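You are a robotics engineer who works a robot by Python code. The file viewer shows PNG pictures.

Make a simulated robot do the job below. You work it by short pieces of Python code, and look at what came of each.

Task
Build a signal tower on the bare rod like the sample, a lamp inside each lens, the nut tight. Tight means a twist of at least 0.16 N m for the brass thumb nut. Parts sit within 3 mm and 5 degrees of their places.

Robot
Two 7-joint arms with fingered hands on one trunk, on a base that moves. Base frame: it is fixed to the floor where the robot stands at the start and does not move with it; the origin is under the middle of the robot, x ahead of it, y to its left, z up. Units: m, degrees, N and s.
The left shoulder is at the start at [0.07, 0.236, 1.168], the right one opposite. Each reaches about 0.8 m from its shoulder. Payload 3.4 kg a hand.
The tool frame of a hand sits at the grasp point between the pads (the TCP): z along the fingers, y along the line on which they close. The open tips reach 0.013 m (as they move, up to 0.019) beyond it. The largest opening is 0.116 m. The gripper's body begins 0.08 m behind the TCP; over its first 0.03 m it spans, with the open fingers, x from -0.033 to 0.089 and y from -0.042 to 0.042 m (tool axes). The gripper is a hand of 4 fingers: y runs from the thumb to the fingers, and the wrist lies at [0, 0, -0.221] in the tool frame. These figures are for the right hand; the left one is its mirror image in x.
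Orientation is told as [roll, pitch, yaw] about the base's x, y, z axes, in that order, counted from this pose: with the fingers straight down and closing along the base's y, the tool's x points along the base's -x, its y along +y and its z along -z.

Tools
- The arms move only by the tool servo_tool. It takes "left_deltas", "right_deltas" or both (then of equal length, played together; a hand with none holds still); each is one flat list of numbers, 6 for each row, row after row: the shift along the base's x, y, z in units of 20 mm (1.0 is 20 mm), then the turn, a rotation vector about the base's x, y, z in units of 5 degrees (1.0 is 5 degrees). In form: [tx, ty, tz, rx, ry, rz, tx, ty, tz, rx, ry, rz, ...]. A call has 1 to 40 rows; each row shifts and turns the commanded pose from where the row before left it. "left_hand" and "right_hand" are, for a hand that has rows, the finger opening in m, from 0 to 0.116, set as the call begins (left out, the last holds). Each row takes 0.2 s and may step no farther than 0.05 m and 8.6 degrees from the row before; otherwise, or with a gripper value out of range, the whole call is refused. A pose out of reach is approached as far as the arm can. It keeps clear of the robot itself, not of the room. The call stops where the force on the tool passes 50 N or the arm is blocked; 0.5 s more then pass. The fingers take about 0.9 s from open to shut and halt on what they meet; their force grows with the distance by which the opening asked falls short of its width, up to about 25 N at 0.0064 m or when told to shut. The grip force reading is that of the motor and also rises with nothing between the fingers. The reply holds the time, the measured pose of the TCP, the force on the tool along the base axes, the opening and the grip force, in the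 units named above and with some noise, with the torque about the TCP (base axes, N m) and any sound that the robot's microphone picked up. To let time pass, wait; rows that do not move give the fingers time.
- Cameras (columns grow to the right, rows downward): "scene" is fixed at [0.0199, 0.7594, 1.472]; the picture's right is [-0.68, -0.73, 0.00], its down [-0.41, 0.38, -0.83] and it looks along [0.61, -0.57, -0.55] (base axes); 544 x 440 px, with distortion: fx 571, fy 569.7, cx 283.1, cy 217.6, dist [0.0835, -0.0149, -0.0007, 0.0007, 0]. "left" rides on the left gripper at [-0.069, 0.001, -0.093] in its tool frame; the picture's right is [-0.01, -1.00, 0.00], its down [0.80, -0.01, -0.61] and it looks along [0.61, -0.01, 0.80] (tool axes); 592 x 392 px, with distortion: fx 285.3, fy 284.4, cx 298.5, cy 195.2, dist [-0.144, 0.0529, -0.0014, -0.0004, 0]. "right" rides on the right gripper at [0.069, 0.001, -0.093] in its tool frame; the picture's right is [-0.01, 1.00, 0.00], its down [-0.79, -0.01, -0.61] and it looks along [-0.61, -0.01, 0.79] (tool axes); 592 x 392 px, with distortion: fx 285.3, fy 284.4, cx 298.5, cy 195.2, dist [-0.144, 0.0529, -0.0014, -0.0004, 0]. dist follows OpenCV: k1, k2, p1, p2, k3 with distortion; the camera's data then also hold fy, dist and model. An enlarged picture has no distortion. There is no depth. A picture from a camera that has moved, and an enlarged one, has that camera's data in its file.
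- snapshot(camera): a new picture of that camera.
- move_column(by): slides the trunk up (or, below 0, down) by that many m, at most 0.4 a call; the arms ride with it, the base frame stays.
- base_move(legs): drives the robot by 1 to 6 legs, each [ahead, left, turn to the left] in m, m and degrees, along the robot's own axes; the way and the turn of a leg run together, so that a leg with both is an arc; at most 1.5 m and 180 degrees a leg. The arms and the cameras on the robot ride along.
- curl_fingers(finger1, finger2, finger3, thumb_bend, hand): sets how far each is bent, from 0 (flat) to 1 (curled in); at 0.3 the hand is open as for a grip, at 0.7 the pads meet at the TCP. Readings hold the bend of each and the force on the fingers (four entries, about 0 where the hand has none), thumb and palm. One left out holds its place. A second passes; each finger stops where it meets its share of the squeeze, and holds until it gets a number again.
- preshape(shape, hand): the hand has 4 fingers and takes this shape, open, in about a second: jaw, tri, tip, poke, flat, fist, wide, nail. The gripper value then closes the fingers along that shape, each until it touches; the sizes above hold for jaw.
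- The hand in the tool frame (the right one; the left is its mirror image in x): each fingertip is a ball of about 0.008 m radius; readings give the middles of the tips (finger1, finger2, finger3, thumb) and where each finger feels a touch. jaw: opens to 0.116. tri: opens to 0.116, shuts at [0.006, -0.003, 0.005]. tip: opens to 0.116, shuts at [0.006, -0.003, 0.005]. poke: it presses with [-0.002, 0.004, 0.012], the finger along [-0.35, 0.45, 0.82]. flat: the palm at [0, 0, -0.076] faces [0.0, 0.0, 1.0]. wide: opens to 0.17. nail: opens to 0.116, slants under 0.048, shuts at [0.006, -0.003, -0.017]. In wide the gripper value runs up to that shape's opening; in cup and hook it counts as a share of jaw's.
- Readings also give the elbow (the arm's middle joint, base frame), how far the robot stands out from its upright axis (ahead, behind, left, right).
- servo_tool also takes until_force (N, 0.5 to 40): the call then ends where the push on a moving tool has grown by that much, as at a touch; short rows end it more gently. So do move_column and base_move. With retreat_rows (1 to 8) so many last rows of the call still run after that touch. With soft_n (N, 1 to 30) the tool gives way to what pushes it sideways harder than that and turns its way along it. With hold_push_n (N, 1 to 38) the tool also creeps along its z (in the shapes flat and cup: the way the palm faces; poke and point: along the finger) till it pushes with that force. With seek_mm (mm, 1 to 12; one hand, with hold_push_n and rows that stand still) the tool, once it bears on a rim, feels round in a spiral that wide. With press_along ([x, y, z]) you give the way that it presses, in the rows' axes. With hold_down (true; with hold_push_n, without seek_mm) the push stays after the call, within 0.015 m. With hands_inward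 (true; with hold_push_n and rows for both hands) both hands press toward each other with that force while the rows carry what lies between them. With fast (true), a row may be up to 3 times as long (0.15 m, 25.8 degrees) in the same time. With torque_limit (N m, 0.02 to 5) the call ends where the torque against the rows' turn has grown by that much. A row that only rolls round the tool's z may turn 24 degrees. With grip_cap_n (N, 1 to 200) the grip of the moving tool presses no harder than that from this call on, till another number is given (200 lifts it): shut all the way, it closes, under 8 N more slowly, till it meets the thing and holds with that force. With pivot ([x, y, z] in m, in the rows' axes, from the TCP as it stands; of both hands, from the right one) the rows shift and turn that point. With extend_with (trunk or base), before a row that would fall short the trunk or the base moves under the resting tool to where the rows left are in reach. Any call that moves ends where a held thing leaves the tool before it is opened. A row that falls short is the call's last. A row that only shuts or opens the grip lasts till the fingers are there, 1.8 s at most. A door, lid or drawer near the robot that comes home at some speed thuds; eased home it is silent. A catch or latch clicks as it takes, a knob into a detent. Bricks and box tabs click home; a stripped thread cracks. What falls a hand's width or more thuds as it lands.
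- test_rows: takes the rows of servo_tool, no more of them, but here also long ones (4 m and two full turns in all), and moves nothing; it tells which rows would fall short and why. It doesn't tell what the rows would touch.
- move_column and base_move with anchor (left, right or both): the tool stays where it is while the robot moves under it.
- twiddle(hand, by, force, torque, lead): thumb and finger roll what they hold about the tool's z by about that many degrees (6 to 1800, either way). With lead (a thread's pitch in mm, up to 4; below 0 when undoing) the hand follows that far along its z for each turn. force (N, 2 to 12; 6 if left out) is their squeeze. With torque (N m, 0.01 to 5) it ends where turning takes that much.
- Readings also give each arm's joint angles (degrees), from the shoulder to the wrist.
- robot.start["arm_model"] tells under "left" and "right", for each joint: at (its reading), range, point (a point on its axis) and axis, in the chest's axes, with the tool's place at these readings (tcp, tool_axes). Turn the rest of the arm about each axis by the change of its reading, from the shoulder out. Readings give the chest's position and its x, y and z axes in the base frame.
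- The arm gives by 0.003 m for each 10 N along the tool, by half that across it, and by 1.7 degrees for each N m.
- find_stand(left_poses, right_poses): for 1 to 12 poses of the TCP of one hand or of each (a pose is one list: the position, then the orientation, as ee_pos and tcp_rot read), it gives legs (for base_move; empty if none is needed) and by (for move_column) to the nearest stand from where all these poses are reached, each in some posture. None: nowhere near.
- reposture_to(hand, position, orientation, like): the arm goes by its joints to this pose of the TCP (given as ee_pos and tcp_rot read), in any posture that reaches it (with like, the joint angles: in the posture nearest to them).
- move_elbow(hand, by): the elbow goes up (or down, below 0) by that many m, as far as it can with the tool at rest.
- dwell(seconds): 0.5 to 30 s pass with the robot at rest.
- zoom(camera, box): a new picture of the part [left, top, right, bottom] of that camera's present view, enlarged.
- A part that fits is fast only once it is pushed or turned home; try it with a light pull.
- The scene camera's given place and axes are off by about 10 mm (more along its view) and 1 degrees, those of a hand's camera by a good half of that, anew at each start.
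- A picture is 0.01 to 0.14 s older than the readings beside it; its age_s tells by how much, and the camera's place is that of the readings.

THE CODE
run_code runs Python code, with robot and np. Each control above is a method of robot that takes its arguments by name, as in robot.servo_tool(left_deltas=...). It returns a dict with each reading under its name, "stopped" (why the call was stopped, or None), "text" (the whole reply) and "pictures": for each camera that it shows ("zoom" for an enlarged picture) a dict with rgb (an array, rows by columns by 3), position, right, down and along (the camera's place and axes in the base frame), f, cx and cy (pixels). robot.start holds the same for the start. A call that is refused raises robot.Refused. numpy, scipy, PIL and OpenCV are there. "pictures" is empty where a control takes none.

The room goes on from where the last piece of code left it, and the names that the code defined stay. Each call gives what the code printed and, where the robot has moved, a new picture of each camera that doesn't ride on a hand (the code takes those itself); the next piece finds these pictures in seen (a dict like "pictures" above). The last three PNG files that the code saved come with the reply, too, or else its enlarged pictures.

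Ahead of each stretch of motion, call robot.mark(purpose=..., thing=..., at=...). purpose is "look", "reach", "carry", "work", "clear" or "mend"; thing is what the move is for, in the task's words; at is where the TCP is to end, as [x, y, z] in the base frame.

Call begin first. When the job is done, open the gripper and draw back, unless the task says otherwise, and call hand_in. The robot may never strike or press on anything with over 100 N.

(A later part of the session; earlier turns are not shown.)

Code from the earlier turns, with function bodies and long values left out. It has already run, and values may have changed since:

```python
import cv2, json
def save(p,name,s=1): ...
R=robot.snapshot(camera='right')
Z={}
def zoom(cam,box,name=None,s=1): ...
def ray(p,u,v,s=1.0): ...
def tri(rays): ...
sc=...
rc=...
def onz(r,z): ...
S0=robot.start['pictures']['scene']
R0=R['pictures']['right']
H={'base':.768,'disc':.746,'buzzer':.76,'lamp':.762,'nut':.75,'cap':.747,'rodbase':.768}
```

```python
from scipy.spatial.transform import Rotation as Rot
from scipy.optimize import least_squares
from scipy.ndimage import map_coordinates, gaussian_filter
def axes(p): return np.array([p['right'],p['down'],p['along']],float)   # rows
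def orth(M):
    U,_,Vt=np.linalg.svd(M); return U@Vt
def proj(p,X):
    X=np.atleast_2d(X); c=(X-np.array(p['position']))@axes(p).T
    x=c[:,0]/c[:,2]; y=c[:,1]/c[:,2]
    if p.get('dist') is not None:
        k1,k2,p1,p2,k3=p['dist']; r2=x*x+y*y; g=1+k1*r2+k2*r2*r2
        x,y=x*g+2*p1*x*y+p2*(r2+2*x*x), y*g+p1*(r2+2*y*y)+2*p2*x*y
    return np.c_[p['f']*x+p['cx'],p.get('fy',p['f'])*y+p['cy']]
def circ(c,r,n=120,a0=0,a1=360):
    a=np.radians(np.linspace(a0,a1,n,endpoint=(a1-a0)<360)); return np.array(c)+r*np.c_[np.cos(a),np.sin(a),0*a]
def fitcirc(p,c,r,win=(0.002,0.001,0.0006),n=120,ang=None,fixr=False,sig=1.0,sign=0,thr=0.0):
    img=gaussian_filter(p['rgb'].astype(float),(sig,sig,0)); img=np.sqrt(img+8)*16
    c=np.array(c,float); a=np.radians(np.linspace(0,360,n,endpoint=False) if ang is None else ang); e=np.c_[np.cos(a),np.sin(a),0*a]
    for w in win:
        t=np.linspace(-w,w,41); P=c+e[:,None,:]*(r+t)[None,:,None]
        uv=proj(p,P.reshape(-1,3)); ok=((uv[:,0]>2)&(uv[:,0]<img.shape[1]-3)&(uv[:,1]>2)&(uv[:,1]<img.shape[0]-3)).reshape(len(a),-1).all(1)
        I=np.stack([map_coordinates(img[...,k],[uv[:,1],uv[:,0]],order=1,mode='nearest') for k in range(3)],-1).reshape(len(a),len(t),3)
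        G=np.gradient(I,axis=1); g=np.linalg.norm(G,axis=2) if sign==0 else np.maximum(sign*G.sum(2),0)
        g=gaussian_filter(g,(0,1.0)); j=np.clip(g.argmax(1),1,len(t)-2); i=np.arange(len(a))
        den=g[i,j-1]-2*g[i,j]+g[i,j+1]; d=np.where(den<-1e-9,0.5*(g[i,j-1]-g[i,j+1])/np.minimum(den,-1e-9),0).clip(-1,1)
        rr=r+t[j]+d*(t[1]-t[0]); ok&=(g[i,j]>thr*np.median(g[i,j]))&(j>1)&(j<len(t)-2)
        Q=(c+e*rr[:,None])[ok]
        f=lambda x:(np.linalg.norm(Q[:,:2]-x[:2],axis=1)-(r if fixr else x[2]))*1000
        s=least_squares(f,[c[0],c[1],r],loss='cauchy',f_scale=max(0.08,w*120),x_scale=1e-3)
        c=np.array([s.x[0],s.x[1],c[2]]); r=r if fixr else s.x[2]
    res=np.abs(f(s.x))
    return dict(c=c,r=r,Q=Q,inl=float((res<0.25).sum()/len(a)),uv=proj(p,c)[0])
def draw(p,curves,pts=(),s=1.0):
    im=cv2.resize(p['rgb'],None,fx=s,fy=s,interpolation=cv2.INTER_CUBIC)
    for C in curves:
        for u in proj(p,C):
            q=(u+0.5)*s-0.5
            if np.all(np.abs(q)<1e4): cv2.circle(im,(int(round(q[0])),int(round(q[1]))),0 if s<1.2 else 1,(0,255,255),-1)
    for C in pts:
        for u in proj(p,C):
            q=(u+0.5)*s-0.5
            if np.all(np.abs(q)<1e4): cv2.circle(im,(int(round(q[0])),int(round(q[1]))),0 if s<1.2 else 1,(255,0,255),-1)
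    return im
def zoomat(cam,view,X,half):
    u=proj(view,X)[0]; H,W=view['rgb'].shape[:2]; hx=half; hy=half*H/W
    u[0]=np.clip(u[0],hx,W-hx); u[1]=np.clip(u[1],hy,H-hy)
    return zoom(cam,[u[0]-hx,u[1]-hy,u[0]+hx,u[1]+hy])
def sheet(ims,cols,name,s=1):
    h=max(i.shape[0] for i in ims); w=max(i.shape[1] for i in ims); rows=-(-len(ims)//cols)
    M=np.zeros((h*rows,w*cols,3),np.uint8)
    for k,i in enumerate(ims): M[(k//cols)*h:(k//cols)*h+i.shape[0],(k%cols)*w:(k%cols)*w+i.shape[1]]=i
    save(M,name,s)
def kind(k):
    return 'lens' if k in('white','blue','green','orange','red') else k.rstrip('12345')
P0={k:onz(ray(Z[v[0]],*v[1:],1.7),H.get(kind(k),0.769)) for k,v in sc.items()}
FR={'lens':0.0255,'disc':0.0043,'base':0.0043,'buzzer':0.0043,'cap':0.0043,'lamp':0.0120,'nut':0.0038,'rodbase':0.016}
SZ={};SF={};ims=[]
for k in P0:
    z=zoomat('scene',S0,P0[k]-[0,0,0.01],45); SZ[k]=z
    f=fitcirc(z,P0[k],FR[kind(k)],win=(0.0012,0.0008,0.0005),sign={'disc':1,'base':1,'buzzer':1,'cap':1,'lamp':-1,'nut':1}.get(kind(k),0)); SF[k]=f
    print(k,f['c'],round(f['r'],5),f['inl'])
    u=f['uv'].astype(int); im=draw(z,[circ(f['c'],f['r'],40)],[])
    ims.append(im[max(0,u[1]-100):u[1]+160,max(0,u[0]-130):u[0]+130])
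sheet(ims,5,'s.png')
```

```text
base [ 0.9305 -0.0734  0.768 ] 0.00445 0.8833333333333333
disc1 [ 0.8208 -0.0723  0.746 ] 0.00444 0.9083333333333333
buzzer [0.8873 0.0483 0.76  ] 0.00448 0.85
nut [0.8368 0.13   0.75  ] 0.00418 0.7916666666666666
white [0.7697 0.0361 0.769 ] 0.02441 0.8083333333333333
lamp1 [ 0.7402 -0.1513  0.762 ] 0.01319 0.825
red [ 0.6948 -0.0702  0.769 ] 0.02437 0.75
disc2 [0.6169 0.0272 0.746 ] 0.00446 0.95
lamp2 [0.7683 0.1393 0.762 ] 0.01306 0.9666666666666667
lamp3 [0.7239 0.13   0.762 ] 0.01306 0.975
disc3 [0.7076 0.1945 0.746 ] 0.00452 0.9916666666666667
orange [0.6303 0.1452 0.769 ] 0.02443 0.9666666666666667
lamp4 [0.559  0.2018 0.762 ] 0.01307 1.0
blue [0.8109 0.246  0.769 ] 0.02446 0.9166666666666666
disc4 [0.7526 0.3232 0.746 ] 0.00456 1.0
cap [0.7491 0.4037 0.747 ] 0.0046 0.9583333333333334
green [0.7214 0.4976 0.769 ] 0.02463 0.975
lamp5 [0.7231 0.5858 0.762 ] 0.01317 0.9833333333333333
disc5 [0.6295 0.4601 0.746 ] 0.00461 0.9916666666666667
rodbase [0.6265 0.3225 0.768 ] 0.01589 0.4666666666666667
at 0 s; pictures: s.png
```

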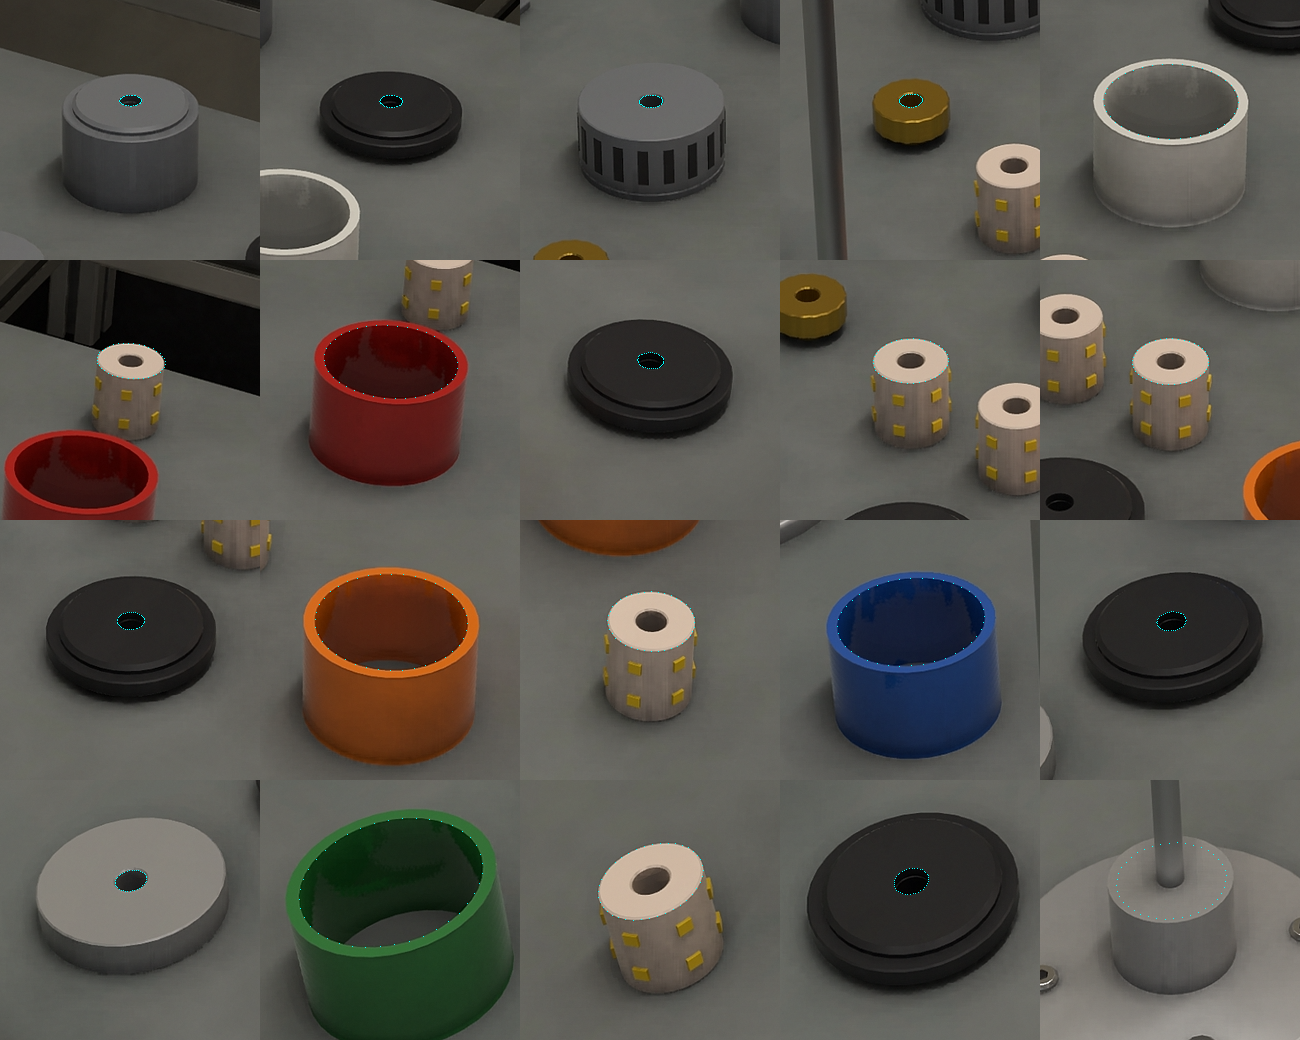

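```python
def profile(p,c,r,z0,z1,span=50,step=0.0001):
    d=np.array(p['position'])-c; a0=np.degrees(np.arctan2(d[1],d[0])); zs=np.arange(z0,z1,step); img=p['rgb'].astype(float); out=[]
    for z in zs:
        uv=proj(p,circ([c[0],c[1],z],r,41,a0-span,a0+span))
        out.append([map_coordinates(img[...,k],[uv[:,1],uv[:,0]],order=1,mode='nearest').mean() for k in range(3)])
    return zs,np.array(out)
def edges(zs,I,n=6):
    g=np.linalg.norm(np.gradient(gaussian_filter(np.sqrt(I+8),(1.5,0)),axis=0),axis=1)
    j=[i for i in range(1,len(g)-1) if g[i]>g[i-1] and g[i]>=g[i+1]]; j=sorted(sorted(j,key=lambda i:-g[i])[:n])
    return [(round(zs[i],4),round(g[i]*100)) for i in j]
for k in ['orange','green','blue']:
    f=fitcirc(SZ[k],SF[k]['c'],0.028,win=(0.0012,0.0008,0.0005)); print(k,f['c'],f['r'],f['inl'])
f=fitcirc(SZ['cap'],SF['cap']['c'],0.0275,win=(0.0012,0.0008,0.0005)); print(f['c'],f['r'],f['inl'])
f=fitcirc(SZ['nut'],SF['nut']['c'],0.0135,win=(0.0015,0.0008,0.0005)); print('nut',f['c'],f['r'],f['inl'])
f=fitcirc(SZ['lamp4'],SF['lamp4']['c'],0.0045,win=(0.0015,0.0008,0.0005)); print('lamp hole',f['c'],f['r'],f['inl'])
f=fitcirc(SZ['rodbase'],SF['rodbase']['c'],0.0175,win=(0.0015,0.0008,0.0005)); print('boss',f['c'],f['r'],f['inl']); SF['rodbase']=f
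for k,r in [('orange',.028),('green',.028),('white',.028),('base',.028),('buzzer',.028),('cap',.028),('disc5',.028),('disc3',.028),('disc5',.024),('lamp4',.013),('lamp5',.013),('nut',.0135),('rodbase',.0175)]:
    c=SF[k]['c']; zs,I=profile(SZ[k],c,r,c[2]-0.045,c[2]+0.002)
    print(k,r,[(round(float(z-c[2])*1000,1),g) for z,g in edges(zs,I)])
zt=zoom('scene',[100,70,240,250]); 
z1=zoom('scene',[110,72,210,153]); z2=zoom('scene',[115,130,215,211]); z3=zoom('scene',[120,170,220,251])
cs=np.array([0.9665,0.2255,0.74])
for z,(a,b) in [(z1,(0.98,1.07)),(z2,(0.86,0.99)),(z3,(0.76,0.87))]:
    zs,I=profile(z,cs,0.028,a,b,span=20); print([(float(x),g) for x,g in edges(zs,I,9)])
save(cv2.resize(SZ['disc5']['rgb'][100:300,150:400],None,fx=4,fy=4,interpolation=cv2.INTER_CUBIC)*2,'t.png')
save(cv2.resize(SZ['base']['rgb'][110:300,170:370],None,fx=4,fy=4,interpolation=cv2.INTER_CUBIC),'t2.png')
```

```text
orange [0.6303 0.1452 0.769 ] 0.028096582892812763 0.9166666666666666
green [0.7214 0.4977 0.769 ] 0.0282346906340257 0.9666666666666667
blue [0.8108 0.2461 0.769 ] 0.02813257919270365 0.8833333333333333
[0.7491 0.4036 0.747 ] 0.028139787844826476 0.9
nut [0.8367 0.1302 0.75  ] 0.013768929047352108 0.7083333333333334
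lamp hole [0.559  0.2018 0.762 ] 0.004589424891780729 1.0
boss [0.6274 0.3222 0.768 ] 0.018267079352478715 0.9166666666666666
orange 0.028 [(-36.3, 36), (-35.2, 8), (-33.8, 7), (-0.8, 25), (-0.1, 77), (0.7, 17)]
green 0.028 [(-36.7, 68), (-35.4, 5), (-34.2, 7), (-1.1, 8), (-0.3, 58), (0.5, 7)]
white 0.028 [(-36.4, 32), (-35.5, 14), (-0.9, 23), (0.0, 97), (0.9, 9), (1.7, 6)]
base 0.028 [(-39.0, 9), (-37.1, 32), (-3.6, 53), (-2.6, 13), (-0.2, 39), (1.1, 43)]
buzzer 0.028 [(-27.6, 34), (-25.0, 40), (-24.1, 33), (-20.0, 21), (-4.7, 25), (-0.1, 54)]
cap 0.028 [(-12.0, 23), (-9.7, 4), (-6.8, 4), (-1.0, 5), (-0.2, 86), (0.7, 10)]
disc5 0.028 [(-12.0, 37), (-9.8, 7), (-8.8, 11), (-3.9, 44), (-2.8, 13), (1.6, 22)]
disc3 0.028 [(-11.7, 45), (-9.6, 11), (-8.7, 16), (-3.6, 41), (-2.6, 16), (0.8, 25)]
disc5 0.024 [(-16.9, 27), (-13.5, 10), (-8.5, 25), (-7.4, 11), (-3.0, 54), (-1.6, 78)]
lamp4 0.013 [(-29.2, 20), (-28.4, 38), (-20.0, 13), (-6.8, 16), (-5.6, 13), (-0.1, 76)]
lamp5 0.013 [(-29.3, 26), (-28.5, 35), (-18.9, 13), (-6.9, 15), (-5.8, 13), (-0.2, 89)]
nut 0.0135 [(-14.0, 33), (-9.5, 72), (-1.1, 15), (-0.3, 83), (0.6, 49), (1.4, 8)]
rodbase 0.0175 [(-31.5, 5), (-29.5, 61), (-28.6, 9), (-27.8, 5), (-26.5, 4), (-0.8, 49)]
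[(0.9808, 55), (1.0162, 42), (1.0216, 66), (1.0229, 51), (1.0257, 49), (1.051, 52), (1.0618, 103), (1.0626, 84), (1.0683, 53)]
[(0.8895, 65), (0.8951, 59), (0.9318, 52), (0.9375, 74), (0.9378, 75), (0.9385, 52), (0.9741, 69), (0.9794, 60), (0.981, 59)]
[(0.7773, 28), (0.8109, 89), (0.8119, 18), (0.8126, 8), (0.8464, 15), (0.8476, 106), (0.852, 6), (0.853, 73), (0.854, 33)]
at 0 s; pictures: t.png, t2.png
```

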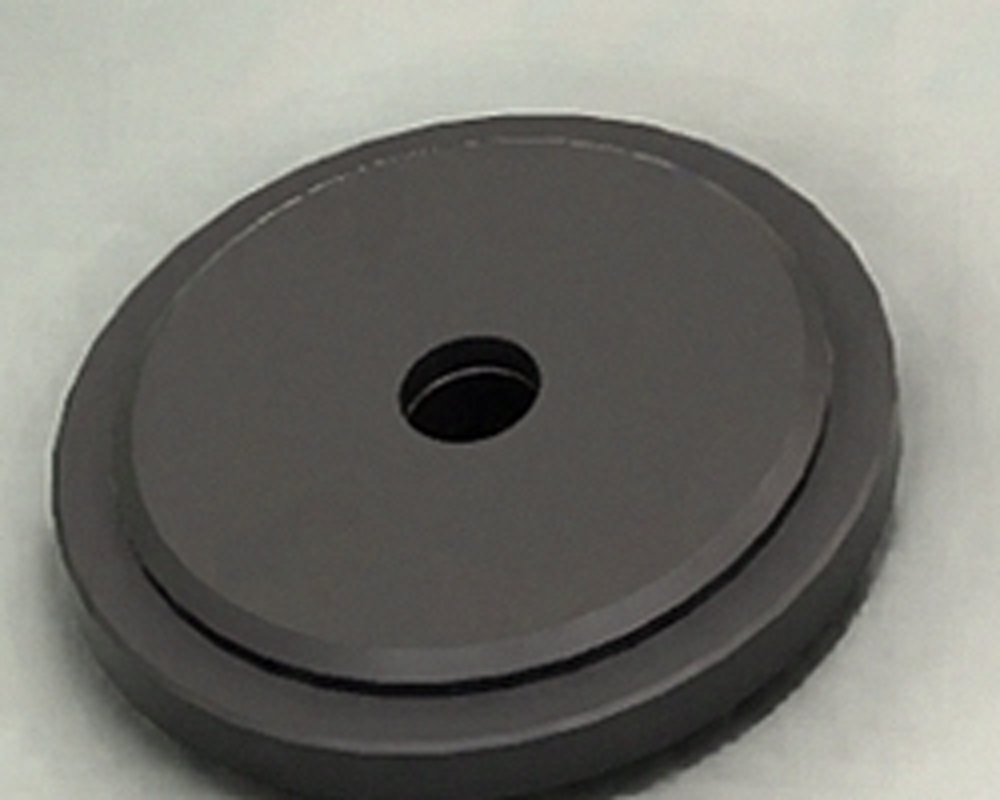

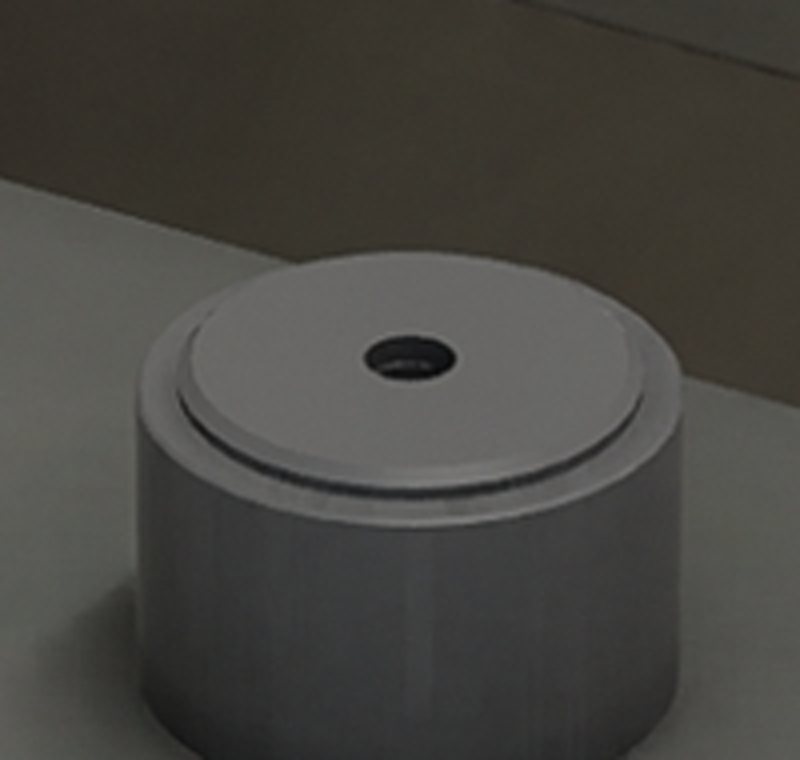

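```python
RD=np.diag([-1.,1,-1])
def Rof(rpy): return Rot.from_euler('xyz',rpy,degrees=True).as_matrix()@RD
def rpyof(Rm): return Rot.from_matrix(Rm@RD).as_euler('xyz',degrees=True)
def pose(r,h): return np.array(r[h+'_ee_pos']),Rof(r[h+'_tcp_rot'])
def sphere_outline(p,c,r,n=60):
    d=c-np.array(p['position']); D=np.linalg.norm(d); d/=D; u=np.cross(d,[0.3,0.5,0.8]); u/=np.linalg.norm(u); v=np.cross(d,u)
    a=np.linspace(0,2*np.pi,n,endpoint=False); rr=r*np.sqrt(1-(r/D)**2)
    return c-d*r*r/D+rr*(np.outer(np.cos(a),u)+np.outer(np.sin(a),v))
st=robot.start; ims=[]; TZ={}
for h in ['left','right']:
    p,Rm=pose(st,h); view=st['pictures'][h]
    for i,t in enumerate(st[h+'_fingertips']):
        X=p+Rm@np.array(t); z=zoomat(h,view,X,49); TZ[h,i]=z
        ims.append(draw(z,[sphere_outline(z,X,0.008)]))
sheet(ims,4,'s.png',0.65)
p,Rm=pose(st,'left'); tips=[p+Rm@np.array(t) for t in st['left_fingertips']]
z=zoom('scene',[365,70,495,175]); TZ['scene']=z
save(draw(z,[sphere_outline(z,X,0.008) for X in tips],s=2),'t.png')
r=robot.zoom(camera='right',box=[0,0,100,66]); print(r.keys()); print(r['pictures']['zoom']['position'],R0['position'],st['pictures']['right']['position'])
```

```text
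dict_keys(['stopped', 'text', '5.23 times; it has an f, cx and cy of its own', 'pictures'])
[ 0.4754 -0.1667  1.2703] [ 0.4754 -0.1667  1.2703] [ 0.4754 -0.1667  1.2703]
at 0 s; pictures: s.png, t.png
```

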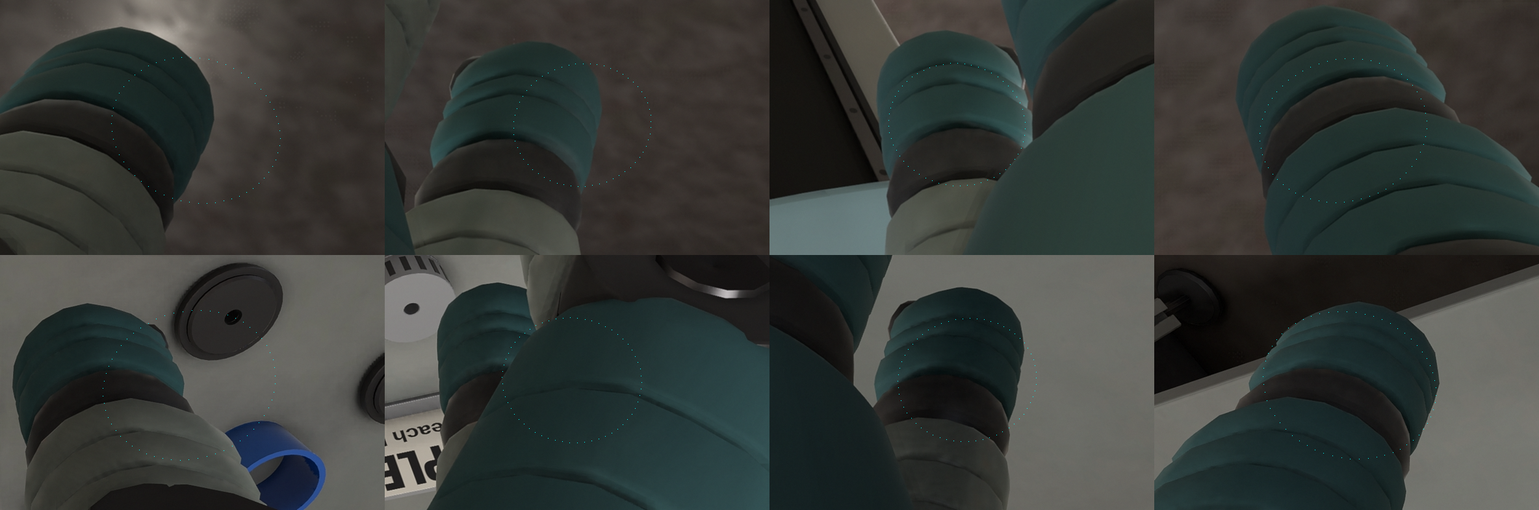

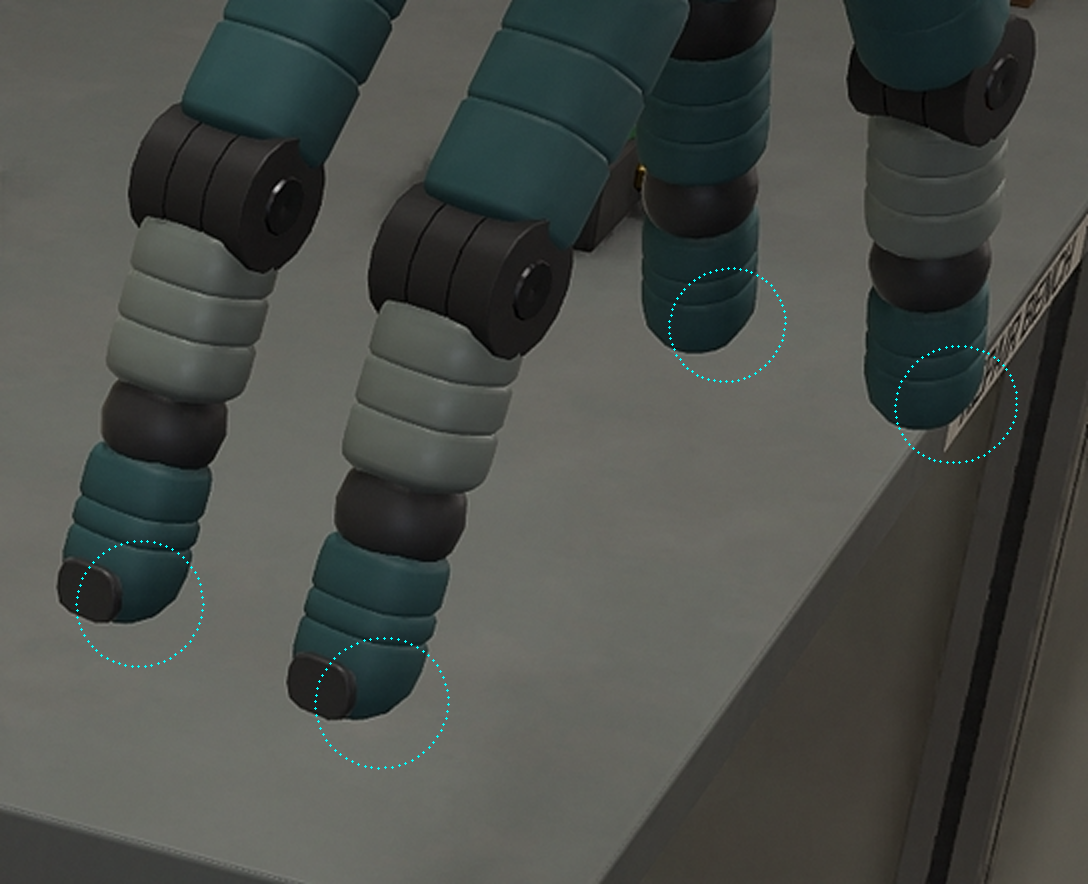

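```python
OBS=[]   # (cam, picture id, nominal position, nominal axes, xy normalised, target, sigma rad, apparent radius or None)
def nxy(p,uv): return np.array([(uv[0]-p['cx'])/p['f'],(uv[1]-p['cy'])/p.get('fy',p['f'])])
def addobs(cam,pid,p,uv,target,sig,rad=None):
    p=p.get('raw',p)
    OBS.append(dict(cam=cam,pid=pid,pos=np.array(p['position'],float),A=orth(axes(p)),xy=nxy(p,uv),t=target,sig=sig,rad=rad))
CE={'scene':np.zeros(6),'left':np.zeros(6),'right':np.zeros(6)}
def cpose(pos,A,e): return pos+A.T@e[:3], Rot.from_rotvec(e[3:]).as_matrix().T@A
def corr(cam,p):
    p=p.get('raw',p); pos,A=cpose(np.array(p['position'],float),orth(axes(p)),CE[cam]); q=dict(p); q.update(position=pos,right=A[0],down=A[1],along=A[2],raw=p); return q
HT={'lens':.036,'disc':.012,'base':.037,'buzzer':.028,'cap':.012,'lamp':.0288,'nut':.014}
for k,f in SF.items(): addobs('scene','s0',SZ[k],f['uv'],k,0.00025)
addobs('scene','s0',Z['k.png'],(np.array([412,127.5])+.5)/1.7-.5,'rodtop',0.0003)
addobs('scene','s0',Z['a.png'],(np.array([427,114])+.5)/1.7-.5,'sampletop',0.0005)
addobs('right','r0',Z['m.png'],(np.array([630,579])+.5)/1.7-.5,'sampletop',0.001)
tipuv={('left',0):(130,102),('left',1):(146,103),('left',2):(180,93),('left',3):(165,82),('right',0):(95,125),('right',1):(121,91),('right',2):(186,96),('right',3):(200,123)}
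for (h,i),uv in tipuv.items():
    p,Rm=pose(st,h); t=np.array(st[h+'_fingertips'][i]); t=np.array([np.sign(t[0])*.019,np.sign(t[1])*.066,.005])
    addobs(h,h[0]+'0',TZ[h,i],np.array(uv)/0.65,p+Rm@t,0.007)
p,Rm=pose(st,'left')
for i,uv in enumerate([(126,561),(362,655),(927,371),(699,297)]):
    t=np.array(st['left_fingertips'][i]); t=np.array([np.sign(t[0])*.019,np.sign(t[1])*.066,.005])
    addobs('scene','s0',TZ['scene'],np.array(uv)/2,p+Rm@t,0.002)
FR={'lens':0.0245,'disc':0.0045,'base':0.0045,'buzzer':0.0045,'cap':0.0045,'lamp':0.013,'nut':0.0042,'rodbase':0.018}
SG={'disc':1,'base':1,'buzzer':1,'cap':1,'lamp':-1,'nut':1}
init={k:ray(Z['i.png'],*rc[k],1.7) for k in rc}; init['cap']=ray(Z['j.png'],802,545,1.7); init['rodbase']=ray(Z['j.png'],853,297,1.7)
ims=[]
for k,r_ in init.items():
    c=onz(r_,P0[k][2]); z=zoomat('right',R0,c,49)
    f=fitcirc(z,c,FR[kind(k)],win=(0.002,0.001,0.0007),sign=SG.get(kind(k),0)); print(k,f['c'],round(f['r'],5),f['inl'])
    addobs('right','r0',z,f['uv'],k,0.0005)
    u=f['uv'].astype(int); im=draw(z,[circ(f['c'],f['r'],40)]); ims.append(im[max(0,u[1]-120):u[1]+120,max(0,u[0]-120):u[0]+120])
sheet(ims,5,'s.png')
W=dict(z0=0.735,parts={k:P0[k][:2].copy() for k in P0 if k!='rodbase'},rod=P0['rodbase'][:2].copy(),zb=0.772,zt=1.07,sample=np.array([0.965,0.225,1.075]))
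EXTRA=[]
def BA(verbose=True):
    names=list(W['parts']); pids=sorted({o['pid'] for o in OBS if o['cam']!='scene'})
    x0=np.r_[CE['scene'],CE['left'],CE['right'],W['z0'],W['rod'],W['zb'],W['zt'],W['sample'],np.concatenate([W['parts'][k] for k in names]),np.zeros(6*len(pids))]
    n0=26+2*len(names)
    def un(x):
        return {'scene':x[:6],'left':x[6:12],'right':x[12:18]},dict(z0=x[18],rod=x[19:21],zb=x[21],zt=x[22],sample=x[23:26],parts={k:x[26+2*i:28+2*i] for i,k in enumerate(names)})
    def res(x):
        ce,w=un(x); out=[]; pe={k:x[n0+6*i:n0+6*i+6] for i,k in enumerate(pids)}; cache={}
        for o in OBS:
            t=o['t']
            if not isinstance(t,str): X=t
            elif t=='rodbase': X=np.r_[w['rod'],w['zb']]
            elif t=='rodtop': X=np.r_[w['rod'],w['zt']]
            elif t=='sampletop': X=w['sample']
            else: X=np.r_[w['parts'][t],w['z0']+HT[kind(t)]]
            key=(o['cam'],o['pid'],o['pos'].tobytes())
            if key not in cache: cache[key]=cpose(o['pos'],o['A'],ce[o['cam']]+(pe[o['pid']] if o['cam']!='scene' else 0))
            pos,A=cache[key]; c=A@(X-pos); out+=list((c[:2]/c[2]-o['xy'])/o['sig'])
        out+=list(ce['scene']/np.r_[.007,.007,.012,[.014]*3]); 
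        for h in('left','right'): out+=list(ce[h]/np.r_[[.004]*3,[.008]*3])
        out+=list(x[n0:]/np.tile(np.r_[[.0004]*3,[.0015]*3],len(pids)))
        out+=[(w['zt']-w['zb']-0.297)/0.003,(w['sample'][2]-w['zt']-0.001)/0.002]
        out+=[f(w) for f in EXTRA]
        return np.array(out)
    s=least_squares(res,x0,loss='soft_l1',f_scale=2,x_scale=1e-3)
    ce,w=un(s.x); CE.update(ce); W.update(w); r=res(s.x)[:2*len(OBS)].reshape(-1,2)
    sd=np.sqrt(np.diag(np.linalg.inv(s.jac.T@s.jac)))
    if verbose:
        for k in CE: print(k,CE[k][:3]*1000,np.degrees(CE[k][3:]))
        print('z0',W['z0'],'rod',W['rod'],W['zb'],W['zt'],'sd',sd[18:23]*1000,'rms',np.sqrt((r**2).mean()))
        print('bad',[(o['cam'],o['pid'],o['t'] if isinstance(o['t'],str) else 'tip',np.round(q,1)) for o,q in zip(OBS,r) if np.abs(q).max()>2.5])
BA(); print(W)
```

```text
base [ 0.9155 -0.0718  0.768 ] 0.00448 0.975
disc1 [ 0.8081 -0.0748  0.746 ] 0.00447 0.825
buzzer [0.8723 0.0481 0.76  ] 0.00451 0.9916666666666667
white [0.7558 0.0354 0.769 ] 0.02426 0.9833333333333333
lamp1 [ 0.7279 -0.1526  0.762 ] 0.01294 1.0
red [ 0.6822 -0.071   0.769 ] 0.02426 0.9666666666666667
disc2 [0.6052 0.0249 0.746 ] 0.00455 0.9916666666666667
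disc3 [0.6944 0.1914 0.746 ] 0.00444 0.9916666666666667
orange [0.6174 0.1442 0.769 ] 0.02423 0.9833333333333333
lamp4 [0.5473 0.1994 0.762 ] 0.0129 1.0
disc4 [0.7383 0.319  0.746 ] 0.00444 0.9333333333333333
cap [0.7353 0.3964 0.747 ] 0.00447 0.875
rodbase [0.611  0.3276 0.768 ] 0.01806 0.925
scene [-5.5656  9.9101 -6.024 ] [ 0.2886  0.6208 -0.0985]
left [4.2481 3.384  5.1088] [-0.0749  0.0478  0.6154]
right [ 5.1955  3.7125 -7.8738] [ 0.2737 -0.0513  0.1977]
z0 0.7390635970691941 rod [0.6077 0.3306] 0.7792221404485928 1.076620541123593 sd [1.8228 1.1172 2.5289 1.745  0.7782] rms 0.30425706539342573
bad []
{'z0': np.float64(0.7390635970691941), 'parts': {'base': array([ 0.9102, -0.0676]), 'disc1': array([ 0.8052, -0.0696]), 'buzzer': array([0.8686, 0.0529]), 'nut': array([0.8228, 0.1314]), 'white': array([0.753, 0.041]), 'lamp1': array([ 0.7243, -0.1474]), 'red': array([ 0.679 , -0.0653]), 'disc2': array([0.6024, 0.0317]), 'lamp2': array([0.7518, 0.1438]), 'lamp3': array([0.7079, 0.1348]), 'disc3': array([0.6925, 0.1986]), 'orange': array([0.6148, 0.1511]), 'lamp4': array([0.5447, 0.2074]), 'blue': array([0.7935, 0.2503]), 'disc4': array([0.737 , 0.3267]), 'cap': array([0.7348, 0.4059]), 'green': array([0.7049, 0.5007]), 'lamp5': array([0.7067, 0.5877]), 'disc5': array([0.6154, 0.4634])}, 'rod': array([0.6077, 0.3306]), 'zb': np.float64(0.7792221404485928), 'zt': np.float64(1.076620541123593), 'sample': array([0.9528, 0.2258, 1.0779])}
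at 0 s; pictures: s.png
```

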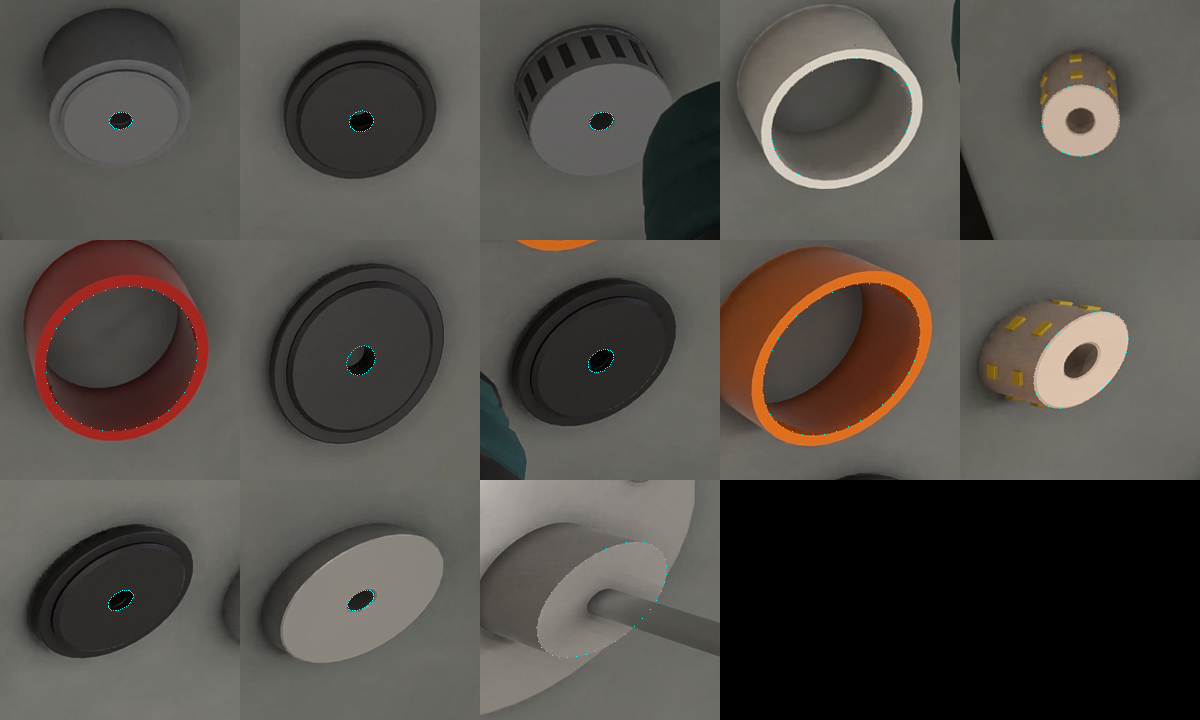

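```python
AM=robot.start['arm_model']; TH=60.0
def fk(h,q,chest):
    m=AM[h]; Rm=np.eye(3); t=np.zeros(3); pts=[]; axs=[]
    for i in range(7):
        a=np.array(m['axis'][i]); a=a/np.linalg.norm(a); p=np.array(m['point'][i]); pts.append(Rm@p+t); axs.append(Rm@a)
        Ri=Rot.from_rotvec(a*np.radians(q[i]-m['at'][i])).as_matrix(); t=t+Rm@(p-Ri@p); Rm=Rm@Ri
    cp,cR=chest
    return cp+cR@(Rm@np.array(m['tcp'])+t), cR@Rm@orth(np.array(m['tool_axes']).T), cp+np.array(pts)@cR.T, np.array(axs)@cR.T
def Rslant(h,psi,th=None):
    th=np.radians(TH if th is None else th); s=np.radians(psi)
    z=np.array([np.sin(th)*np.cos(s),np.sin(th)*np.sin(s),-np.cos(th)]); u=np.array([np.cos(th)*np.cos(s),np.cos(th)*np.sin(s),np.sin(th)])
    x=u if h=='right' else -u
    return np.c_[x,np.cross(z,x),z]
def pinch(h,zt=0.010): return np.array([-0.019 if h=='right' else 0.019,0,zt])
def handpts(h,w):
    sx=1 if h=='right' else -1; out=[]
    for x in(-.019,.019):
        for s in(-1,1):
            yt=w/2+.008; yk=0.033+0.48*(yt-0.008); chain=[np.array([x,s*yt,.010]),np.array([x,s*(0.55*yt+0.45*yk+0.002),-.014]),np.array([x,s*yk,-.042]),np.array([x,s*.03,-.085])]; rad=[.008,.009,.013,.012]
            for i in range(3):
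                for t in np.linspace(0,1,6): out.append(np.r_[chain[i]*(1-t)+chain[i+1]*t,rad[i]*(1-t)+rad[i+1]*t])
    for x in(-.025,0,.025):
        for y in np.linspace(-.036,.036,5):
            for z in(-.086,-.1,-.12): out.append([x,y,z,.009])
    for z in np.linspace(-.15,-.23,5): out.append([0,0,z,.045])
    for z in(-.095,-.11,-.125): out.append([0,.055,z,.014])
    for x,z in((.07,-.095),(.08,-.11),(.05,-.11)): out.append([sx*x,0,z,.018])
    return np.array(out)
RAD={'lens':.028,'disc':.028,'base':.028,'buzzer':.028,'cap':.028,'lamp':.014,'nut':.014}
def cyld(P,c,r,z0,z1):
    dr=np.linalg.norm(P[:,:2]-c,axis=1)-r; dz=np.maximum(z0-P[:,2],P[:,2]-z1)
    return np.hypot(np.maximum(dr,0),np.maximum(dz,0))+np.minimum(np.maximum(dr,dz),0)-P[:,3]
def clearance(h,p,Rm,w,present,stack=None,rod=True):
    hp=handpts(h,w); P=np.c_[p+hp[:,:3]@Rm.T,hp[:,3]]; z0=W['z0']; d={}
    for k in present: d[k]=cyld(P,W['parts'][k],RAD[kind(k)],z0,z0+HT[kind(k)]).min()
    d['sample']=cyld(P,W['sample'][:2],.03,z0,1.08).min()
    d['sign']=min(cyld(P,np.array([.96,.178])*(1-t)+np.array([.99,.03])*t,.018,z0,z0+.08).min() for t in np.linspace(0,1,10))
    if rod:
        d['plate']=cyld(P,W['rod'],.052,z0,z0+.014).min()
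        d['rod']=min(cyld(P,W['rod'],.004,z0,W['zt']).min(),cyld(P,W['rod'],.028,z0,stack or W['zb']).min())
    k=min(d,key=d.get); return d[k],k
GH={'lens':.020,'disc':.0085,'base':.022,'buzzer':.016,'cap':.009,'lamp':.018}
order=[('base','right'),('lamp5','left'),('white','right'),('disc5','left'),('lamp3','right'),('blue','right'),('disc3','right'),('lamp2','right'),('green','left'),('disc4','right'),('lamp4','right'),('orange','right'),('disc2','right'),('lamp1','right'),('red','right'),('disc1','right'),('buzzer','right'),('cap','left')]
present=set(W['parts'])
for k,h in order:
    present.discard(k); row=[]
    for psi in (range(-20,91,10) if h=='right' else range(-60,51,10)):
        Rm=Rslant(h,psi); X=np.r_[W['parts'][k],W['z0']+GH[kind(k)]]; d,o=clearance(h,X-Rm@pinch(h),Rm,2*RAD[kind(k)]+.02,present,stack=0.95)
        row.append(f'{psi}:{d*1000:.0f}')
    print(k,h,' '.join(row))
for h in('left','right'):
    p,Rm,pts,_=fk(h,st[h+'_joint angles'],(np.array(st['chest position']),np.array(st['chest axes']).T)); print(p,rpyof(Rm),pts[3])
```

```text
base right -20:24 -10:27 0:33 10:38 20:32 30:28 40:25 50:23 60:22 70:22 80:23 90:24
lamp5 left -60:25 -50:21 -40:19 -30:18 -20:20 -10:19 0:14 10:7 20:-0 30:-6 40:-7 50:-7
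white right -20:15 -10:16 0:20 10:22 20:21 30:19 40:20 50:22 60:22 70:20 80:19 90:21
disc5 left -60:14 -50:12 -40:12 -30:15 -20:20 -10:27 0:23 10:19 20:15 30:12 40:11 50:7
lamp3 right -20:4 -10:2 0:1 10:0 20:-1 30:-4 40:-4 50:-1 60:6 70:2 80:-3 90:-7
blue right -20:-60 -10:-26 0:7 10:15 20:14 30:14 40:15 50:17 60:21 70:26 80:25 90:26
disc3 right -20:-15 -10:-15 0:-10 10:-6 20:-1 30:5 40:0 50:-5 60:-10 70:-14 80:-15 90:-15
lamp2 right -20:21 -10:24 0:25 10:23 20:20 30:23 40:30 50:25 60:22 70:19 80:17 90:15
green left -60:60 -50:53 -40:47 -30:41 -20:34 -10:27 0:22 10:19 20:18 30:18 40:-5 50:-38
disc4 right -20:-32 -10:-54 0:-69 10:-47 20:-24 30:-4 40:10 50:9 60:11 70:13 80:17 90:22
lamp4 right -20:33 -10:28 0:24 10:22 20:21 30:22 40:23 50:18 60:12 70:4 80:-3 90:-6
orange right -20:41 -10:39 0:37 10:34 20:31 30:29 40:29 50:32 60:35 70:39 80:42 90:42
disc2 right -20:52 -10:46 0:41 10:39 20:38 30:40 40:38 50:31 60:23 70:16 80:14 90:11
lamp1 right -20:-5 -10:-4 0:-1 10:7 20:15 30:22 40:26 50:25 60:24 70:25 80:28 90:31
red right -20:76 -10:83 0:88 10:81 20:73 30:67 40:62 50:58 60:53 70:48 80:46 90:44
disc1 right -20:56 -10:54 0:54 10:56 20:60 30:66 40:74 50:82 60:90 70:86 80:78 90:70
buzzer right -20:17 -10:16 0:16 10:17 20:20 30:22 40:24 50:28 60:34 70:39 80:39 90:38
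cap left -60:39 -50:34 -40:29 -30:24 -20:22 -10:23 0:2 10:-20 20:-46 30:-71 40:-49 50:-24
[0.3354 0.2334 1.204 ] [ 0.0006 -0.1505  0.004 ] [0.0992 0.4192 1.3718]
[ 0.54   -0.1685  1.1794] [ 0.0208 -0.0463 -0.0003] [ 0.3082 -0.3214  1.2747]
at 0 s; pictures: none, as the robot has not moved
```

```python
def ik(h,p,Rm,chest,q0,wq=0.002):
    rg=np.array(AM[h]['range']); q0=np.clip(q0,rg[:,0]+1e-3,rg[:,1]-1e-3)
    def f(q):
        pp,RR,_,_=fk(h,q,chest); return np.r_[(pp-p)*100,Rot.from_matrix(RR@Rm.T).as_rotvec()*20,wq*(q-q0)]
    s=least_squares(f,q0,bounds=(rg[:,0],rg[:,1])); return s.x,np.linalg.norm(s.fun[:6])
plan=[('base','right',10),('lamp5','left',-15),('white','right',20),('disc5','left',-10),('lamp4','right',45),('blue','right',60),('disc2','right',35),('lamp1','right',25),('green','left',-10),('disc1','right',25),('lamp3','right',60),('orange','right',45),('disc3','right',55),('lamp2','right',45),('red','right',30),('disc4','right',70),('buzzer','right',35),('cap','left',-30)]
qn={'right':np.array([30,45,-20,80,0,0,0.]),'left':np.array([30,45,20,80,0,0,0.])}
def chest_of(x,y,hd,z): return np.array([x,y,z]),Rot.from_euler('z',hd,degrees=True).as_matrix()
for stand in [(0.15,0.08,17,1.168),(0.13,0.07,17,1.11)]:
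    ch=chest_of(*stand); print(stand)
    T=[(k,h,psi,np.r_[W['parts'][k],W['z0']+GH[kind(k)]]) for k,h,psi in plan]+[('rod',h,psi,np.r_[W['rod'],z]) for h,psi in(('right',50),('left',-10)) for z in(0.8,0.95,1.11)]
    for k,h,psi,X in T:
        Rm=Rslant(h,psi); p=X-Rm@pinch(h); q,e=ik(h,p,Rm,ch,qn[h]); pts=fk(h,q,ch)[2]
        print(k,h,np.round(q),round(e,3),'elbow',np.round(pts[3],2),'reach',round(np.linalg.norm(pts[5]-pts[1]),3))
```

```text
(0.15, 0.08, 17, 1.168)
base right [ 25.  -1.  23.  65.  12. -31.  63.] 0.002 elbow [ 0.42 -0.09  0.93] reach 0.519
lamp5 left [ 40.   9.  34.  39.  46. -58.   4.] 0.002 elbow [0.31 0.44 0.98] reach 0.563
white right [ -4. -19.  12. 100.   9. -37.  59.] 0.002 elbow [ 0.27 -0.04  0.91] reach 0.414
disc5 left [ -3.  10.   6.  93.  51. -44.  40.] 0.001 elbow [0.15 0.38 0.9 ] reach 0.438
lamp4 right [-33. -18. -19. 113.   7. -31.  52.] 0.002 elbow [ 0.15 -0.07  0.94] reach 0.365
blue right [ 31.  -4. -11.  53.  50. -38.  33.] 0.001 elbow [ 0.43 -0.06  0.95] reach 0.542
disc2 right [-35.   2.  -1. 121.  30. -31.  57.] 0.002 elbow [ 0.16 -0.17  0.93] reach 0.335
lamp1 right [-22.  21.  18. 104.  56. -33.  55.] 0.001 elbow [ 0.25 -0.25  0.92] reach 0.4
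green left [ 21.   2.  15.  69.  46. -49.  29.] 0.001 elbow [0.26 0.38 0.92] reach 0.508
disc1 right [ -0.  14.   9.  89.  40. -35.  59.] 0.001 elbow [ 0.33 -0.18  0.9 ] reach 0.453
lamp3 right [  6.  23. -20.  92.  58. -37.  49.] 0.001 elbow [ 0.36 -0.2   0.92] reach 0.442
orange right [-21.  -4. -12. 113.  19. -38.  58.] 0.002 elbow [ 0.21 -0.12  0.9 ] reach 0.368
disc3 right [  4.   5. -18.  90.  36. -37.  55.] 0.001 elbow [ 0.33 -0.13  0.9 ] reach 0.449
lamp2 right [  6.   3.  -9.  88.  32. -38.  58.] 0.001 elbow [ 0.34 -0.12  0.9 ] reach 0.455
red right [-26.  14.  11. 114.  44. -34.  59.] 0.001 elbow [ 0.22 -0.22  0.92] reach 0.362
disc4 right [ 33. -12. -11.  45.  50. -39.  22.] 0.002 elbow [ 0.43 -0.02  0.96] reach 0.556
buzzer right [ 22.   9.  -2.  65.  42. -34.  51.] 0.001 elbow [ 0.42 -0.13  0.93] reach 0.517
cap left [ 31.  -4.  17.  53.  47. -59.  10.] 0.001 elbow [0.31 0.36 0.95] reach 0.542
rod right [ -5. -23. -24.  93.  -7. -39.  71.] 0.003 elbow [ 0.25 -0.01  0.92] reach 0.439
rod right [  6. -23. -33. 110. -12. -66.  82.] 0.002 elbow [0.3  0.   0.93] reach 0.38
rod right [ 37. -23. -33. 110.  -4. -93.  96.] 0.002 elbow [0.41 0.04 0.99] reach 0.378
rod left [-12.  -8.  -4. 114.  23. -49.  54.] 0.002 elbow [0.13 0.28 0.9 ] reach 0.364
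rod left [  0. -10.  -6. 132.  13. -77.  67.] 0.002 elbow [0.19 0.28 0.9 ] reach 0.29
rod left [  31.  -23.   -2.  132.    2. -109.   68.] 0.002 elbow [0.33 0.27 0.97] reach 0.287
(0.13, 0.07, 17, 1.11)
base right [ 30.  -1.  21.  69.   6. -38.  70.] 0.002 elbow [ 0.42 -0.09  0.89] reach 0.509
lamp5 left [ 44.  10.  30.  44.  44. -62.  13.] 0.001 elbow [0.3  0.43 0.93] reach 0.557
white right [  1. -20.  11. 105.   2. -46.  65.] 0.002 elbow [ 0.27 -0.04  0.85] reach 0.396
disc5 left [  3.  10.   7.  98.  46. -53.  48.] 0.001 elbow [0.15 0.37 0.84] reach 0.421
lamp4 right [-29. -20. -22. 120.  -1. -42.  60.] 0.002 elbow [ 0.14 -0.07  0.87] reach 0.338
blue right [ 36.  -4. -12.  57.  44. -44.  42.] 0.001 elbow [ 0.43 -0.06  0.91] reach 0.535
disc2 right [-30.  -1.  -0. 129.  23. -43.  62.] 0.002 elbow [ 0.15 -0.16  0.86] reach 0.3
lamp1 right [-16.  18.  22. 111.  48. -46.  61.] 0.001 elbow [ 0.25 -0.24  0.86] reach 0.374
green left [ 26.   3.  14.  73.  41. -55.  37.] 0.001 elbow [0.26 0.38 0.88] reach 0.499
disc1 right [  5.  12.  11.  94.  33. -45.  64.] 0.001 elbow [ 0.33 -0.18  0.85] reach 0.435
lamp3 right [ 11.  22. -18.  97.  53. -46.  57.] 0.001 elbow [ 0.36 -0.2   0.86] reach 0.427
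orange right [-16.  -6. -13. 119.  14. -49.  64.] 0.002 elbow [ 0.21 -0.12  0.84] reach 0.344
disc3 right [  8.   3. -16.  95.  31. -47.  61.] 0.001 elbow [ 0.33 -0.12  0.84] reach 0.433
lamp2 right [ 11.   2.  -8.  92.  27. -47.  63.] 0.001 elbow [ 0.34 -0.12  0.85] reach 0.441
red right [-21.  11.  14. 121.  38. -47.  64.] 0.002 elbow [ 0.22 -0.21  0.85] reach 0.333
disc4 right [ 37. -12. -13.  50.  45. -44.  34.] 0.001 elbow [ 0.42 -0.02  0.92] reach 0.548
buzzer right [ 27.   8.  -0.  69.  35. -41.  58.] 0.001 elbow [ 0.42 -0.13  0.88] reach 0.508
cap left [ 35.  -2.  15.  58.  45. -63.  19.] 0.001 elbow [0.3  0.36 0.9 ] reach 0.534
rod right [  2. -23. -26.  96.  -8. -49.  77.] 0.002 elbow [ 0.26 -0.01  0.86] reach 0.429
rod right [ 19. -23. -32. 107.  -8. -75.  88.] 0.002 elbow [0.33 0.01 0.89] reach 0.391
rod right [ 52. -23. -29. 101.   3. -96. 100.] 0.002 elbow [0.43 0.04 0.98] reach 0.412
rod left [ -5.  -9.  -3. 118.  19. -60.  59.] 0.002 elbow [0.14 0.28 0.84] reach 0.347
rod left [ 13. -14.  -3. 129.  11. -88.  68.] 0.002 elbow [0.23 0.28 0.86] reach 0.3
rod left [  47.  -23.    3.  123.    1. -114.   70.] 0.002 elbow [0.35 0.27 0.96] reach 0.326
at 0 s; pictures: none, as the robot has not moved
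```

```python
robot.mark(purpose='reach',thing='grey base module of the signal tower',at=[0.90,-0.07,0.785])
r=robot.base_move(legs=[[0.151,0.094,17.0]]); print(r['text']); CUR=r
R1=robot.snapshot(camera='right')['pictures']['right']; L1=robot.snapshot(camera='left')['pictures']['left']
save(R1,'r.png',1.5); save(L1,'l.png',1.5)
```

```text
time_s: 2.3
left_ee_pos: [0.3938, 0.4334, 1.2045]
left_tcp_rot: [-0.1, 0.1, 16.6]
left_wrist_force: [0.4, 1.3, -0.9]
left_wrist_torque: [0.05, -0.04, -0.03]
left_width: 0.1161
left_finger_force: 0.0
left_shape: jaw
left_bend: [0.3, 0.3, 0.3, 0.3]
left_finger forces: [0.1, 0.0, 0.1, 0.0, 0.0, 0.0]
left_fingertips: [[-0.0192, 0.0664, 0.0049], [0.0191, 0.0666, 0.0047], [0.0185, -0.0656, 0.005], [-0.0191, -0.0663, 0.0049]]
left_joint angles: [-1.9, 134.6, 36.7, 112.4, -36.4, 95.8, -48.5]
left_elbow: [0.1124, 0.5447, 1.3726]
right_ee_pos: [0.7053, 0.1068, 1.1793]
right_tcp_rot: [0.0, 0.0, 16.5]
right_wrist_force: [0.2, -0.4, 0.1]
right_wrist_torque: [-0.01, 0.01, 0.0]
right_width: 0.1159
right_finger_force: 0.1
right_shape: jaw
right_bend: [0.3, 0.3, 0.3, 0.3]
right_finger forces: [0.0, 0.0, 0.1, 0.1, 0.0, 0.1]
right_fingertips: [[0.0197, 0.0661, 0.0048], [-0.0191, 0.0657, 0.005], [-0.0192, -0.0653, 0.0055], [0.0194, -0.0657, 0.0044]]
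right_joint angles: [113.5, 24.1, -84.5, 59.8, -78.2, 113.4, 129.2]
right_elbow: [0.5252, -0.1059, 1.2756]
trunk travel left (down, up): [-0.675, 0.265]
robot x, y, heading: [0.1383, 0.1161, 16.4]
stands out: [0.592, 0.263, 0.496, 0.389]
chest position: [0.1397, 0.1141, 1.1684]
chest axes: [[0.9588, 0.2842, -0.0017], [-0.2842, 0.9588, 0.0001], [0.0016, 0.0004, 1.0]]
at 2 s; pictures: scene, r.png, l.png
```

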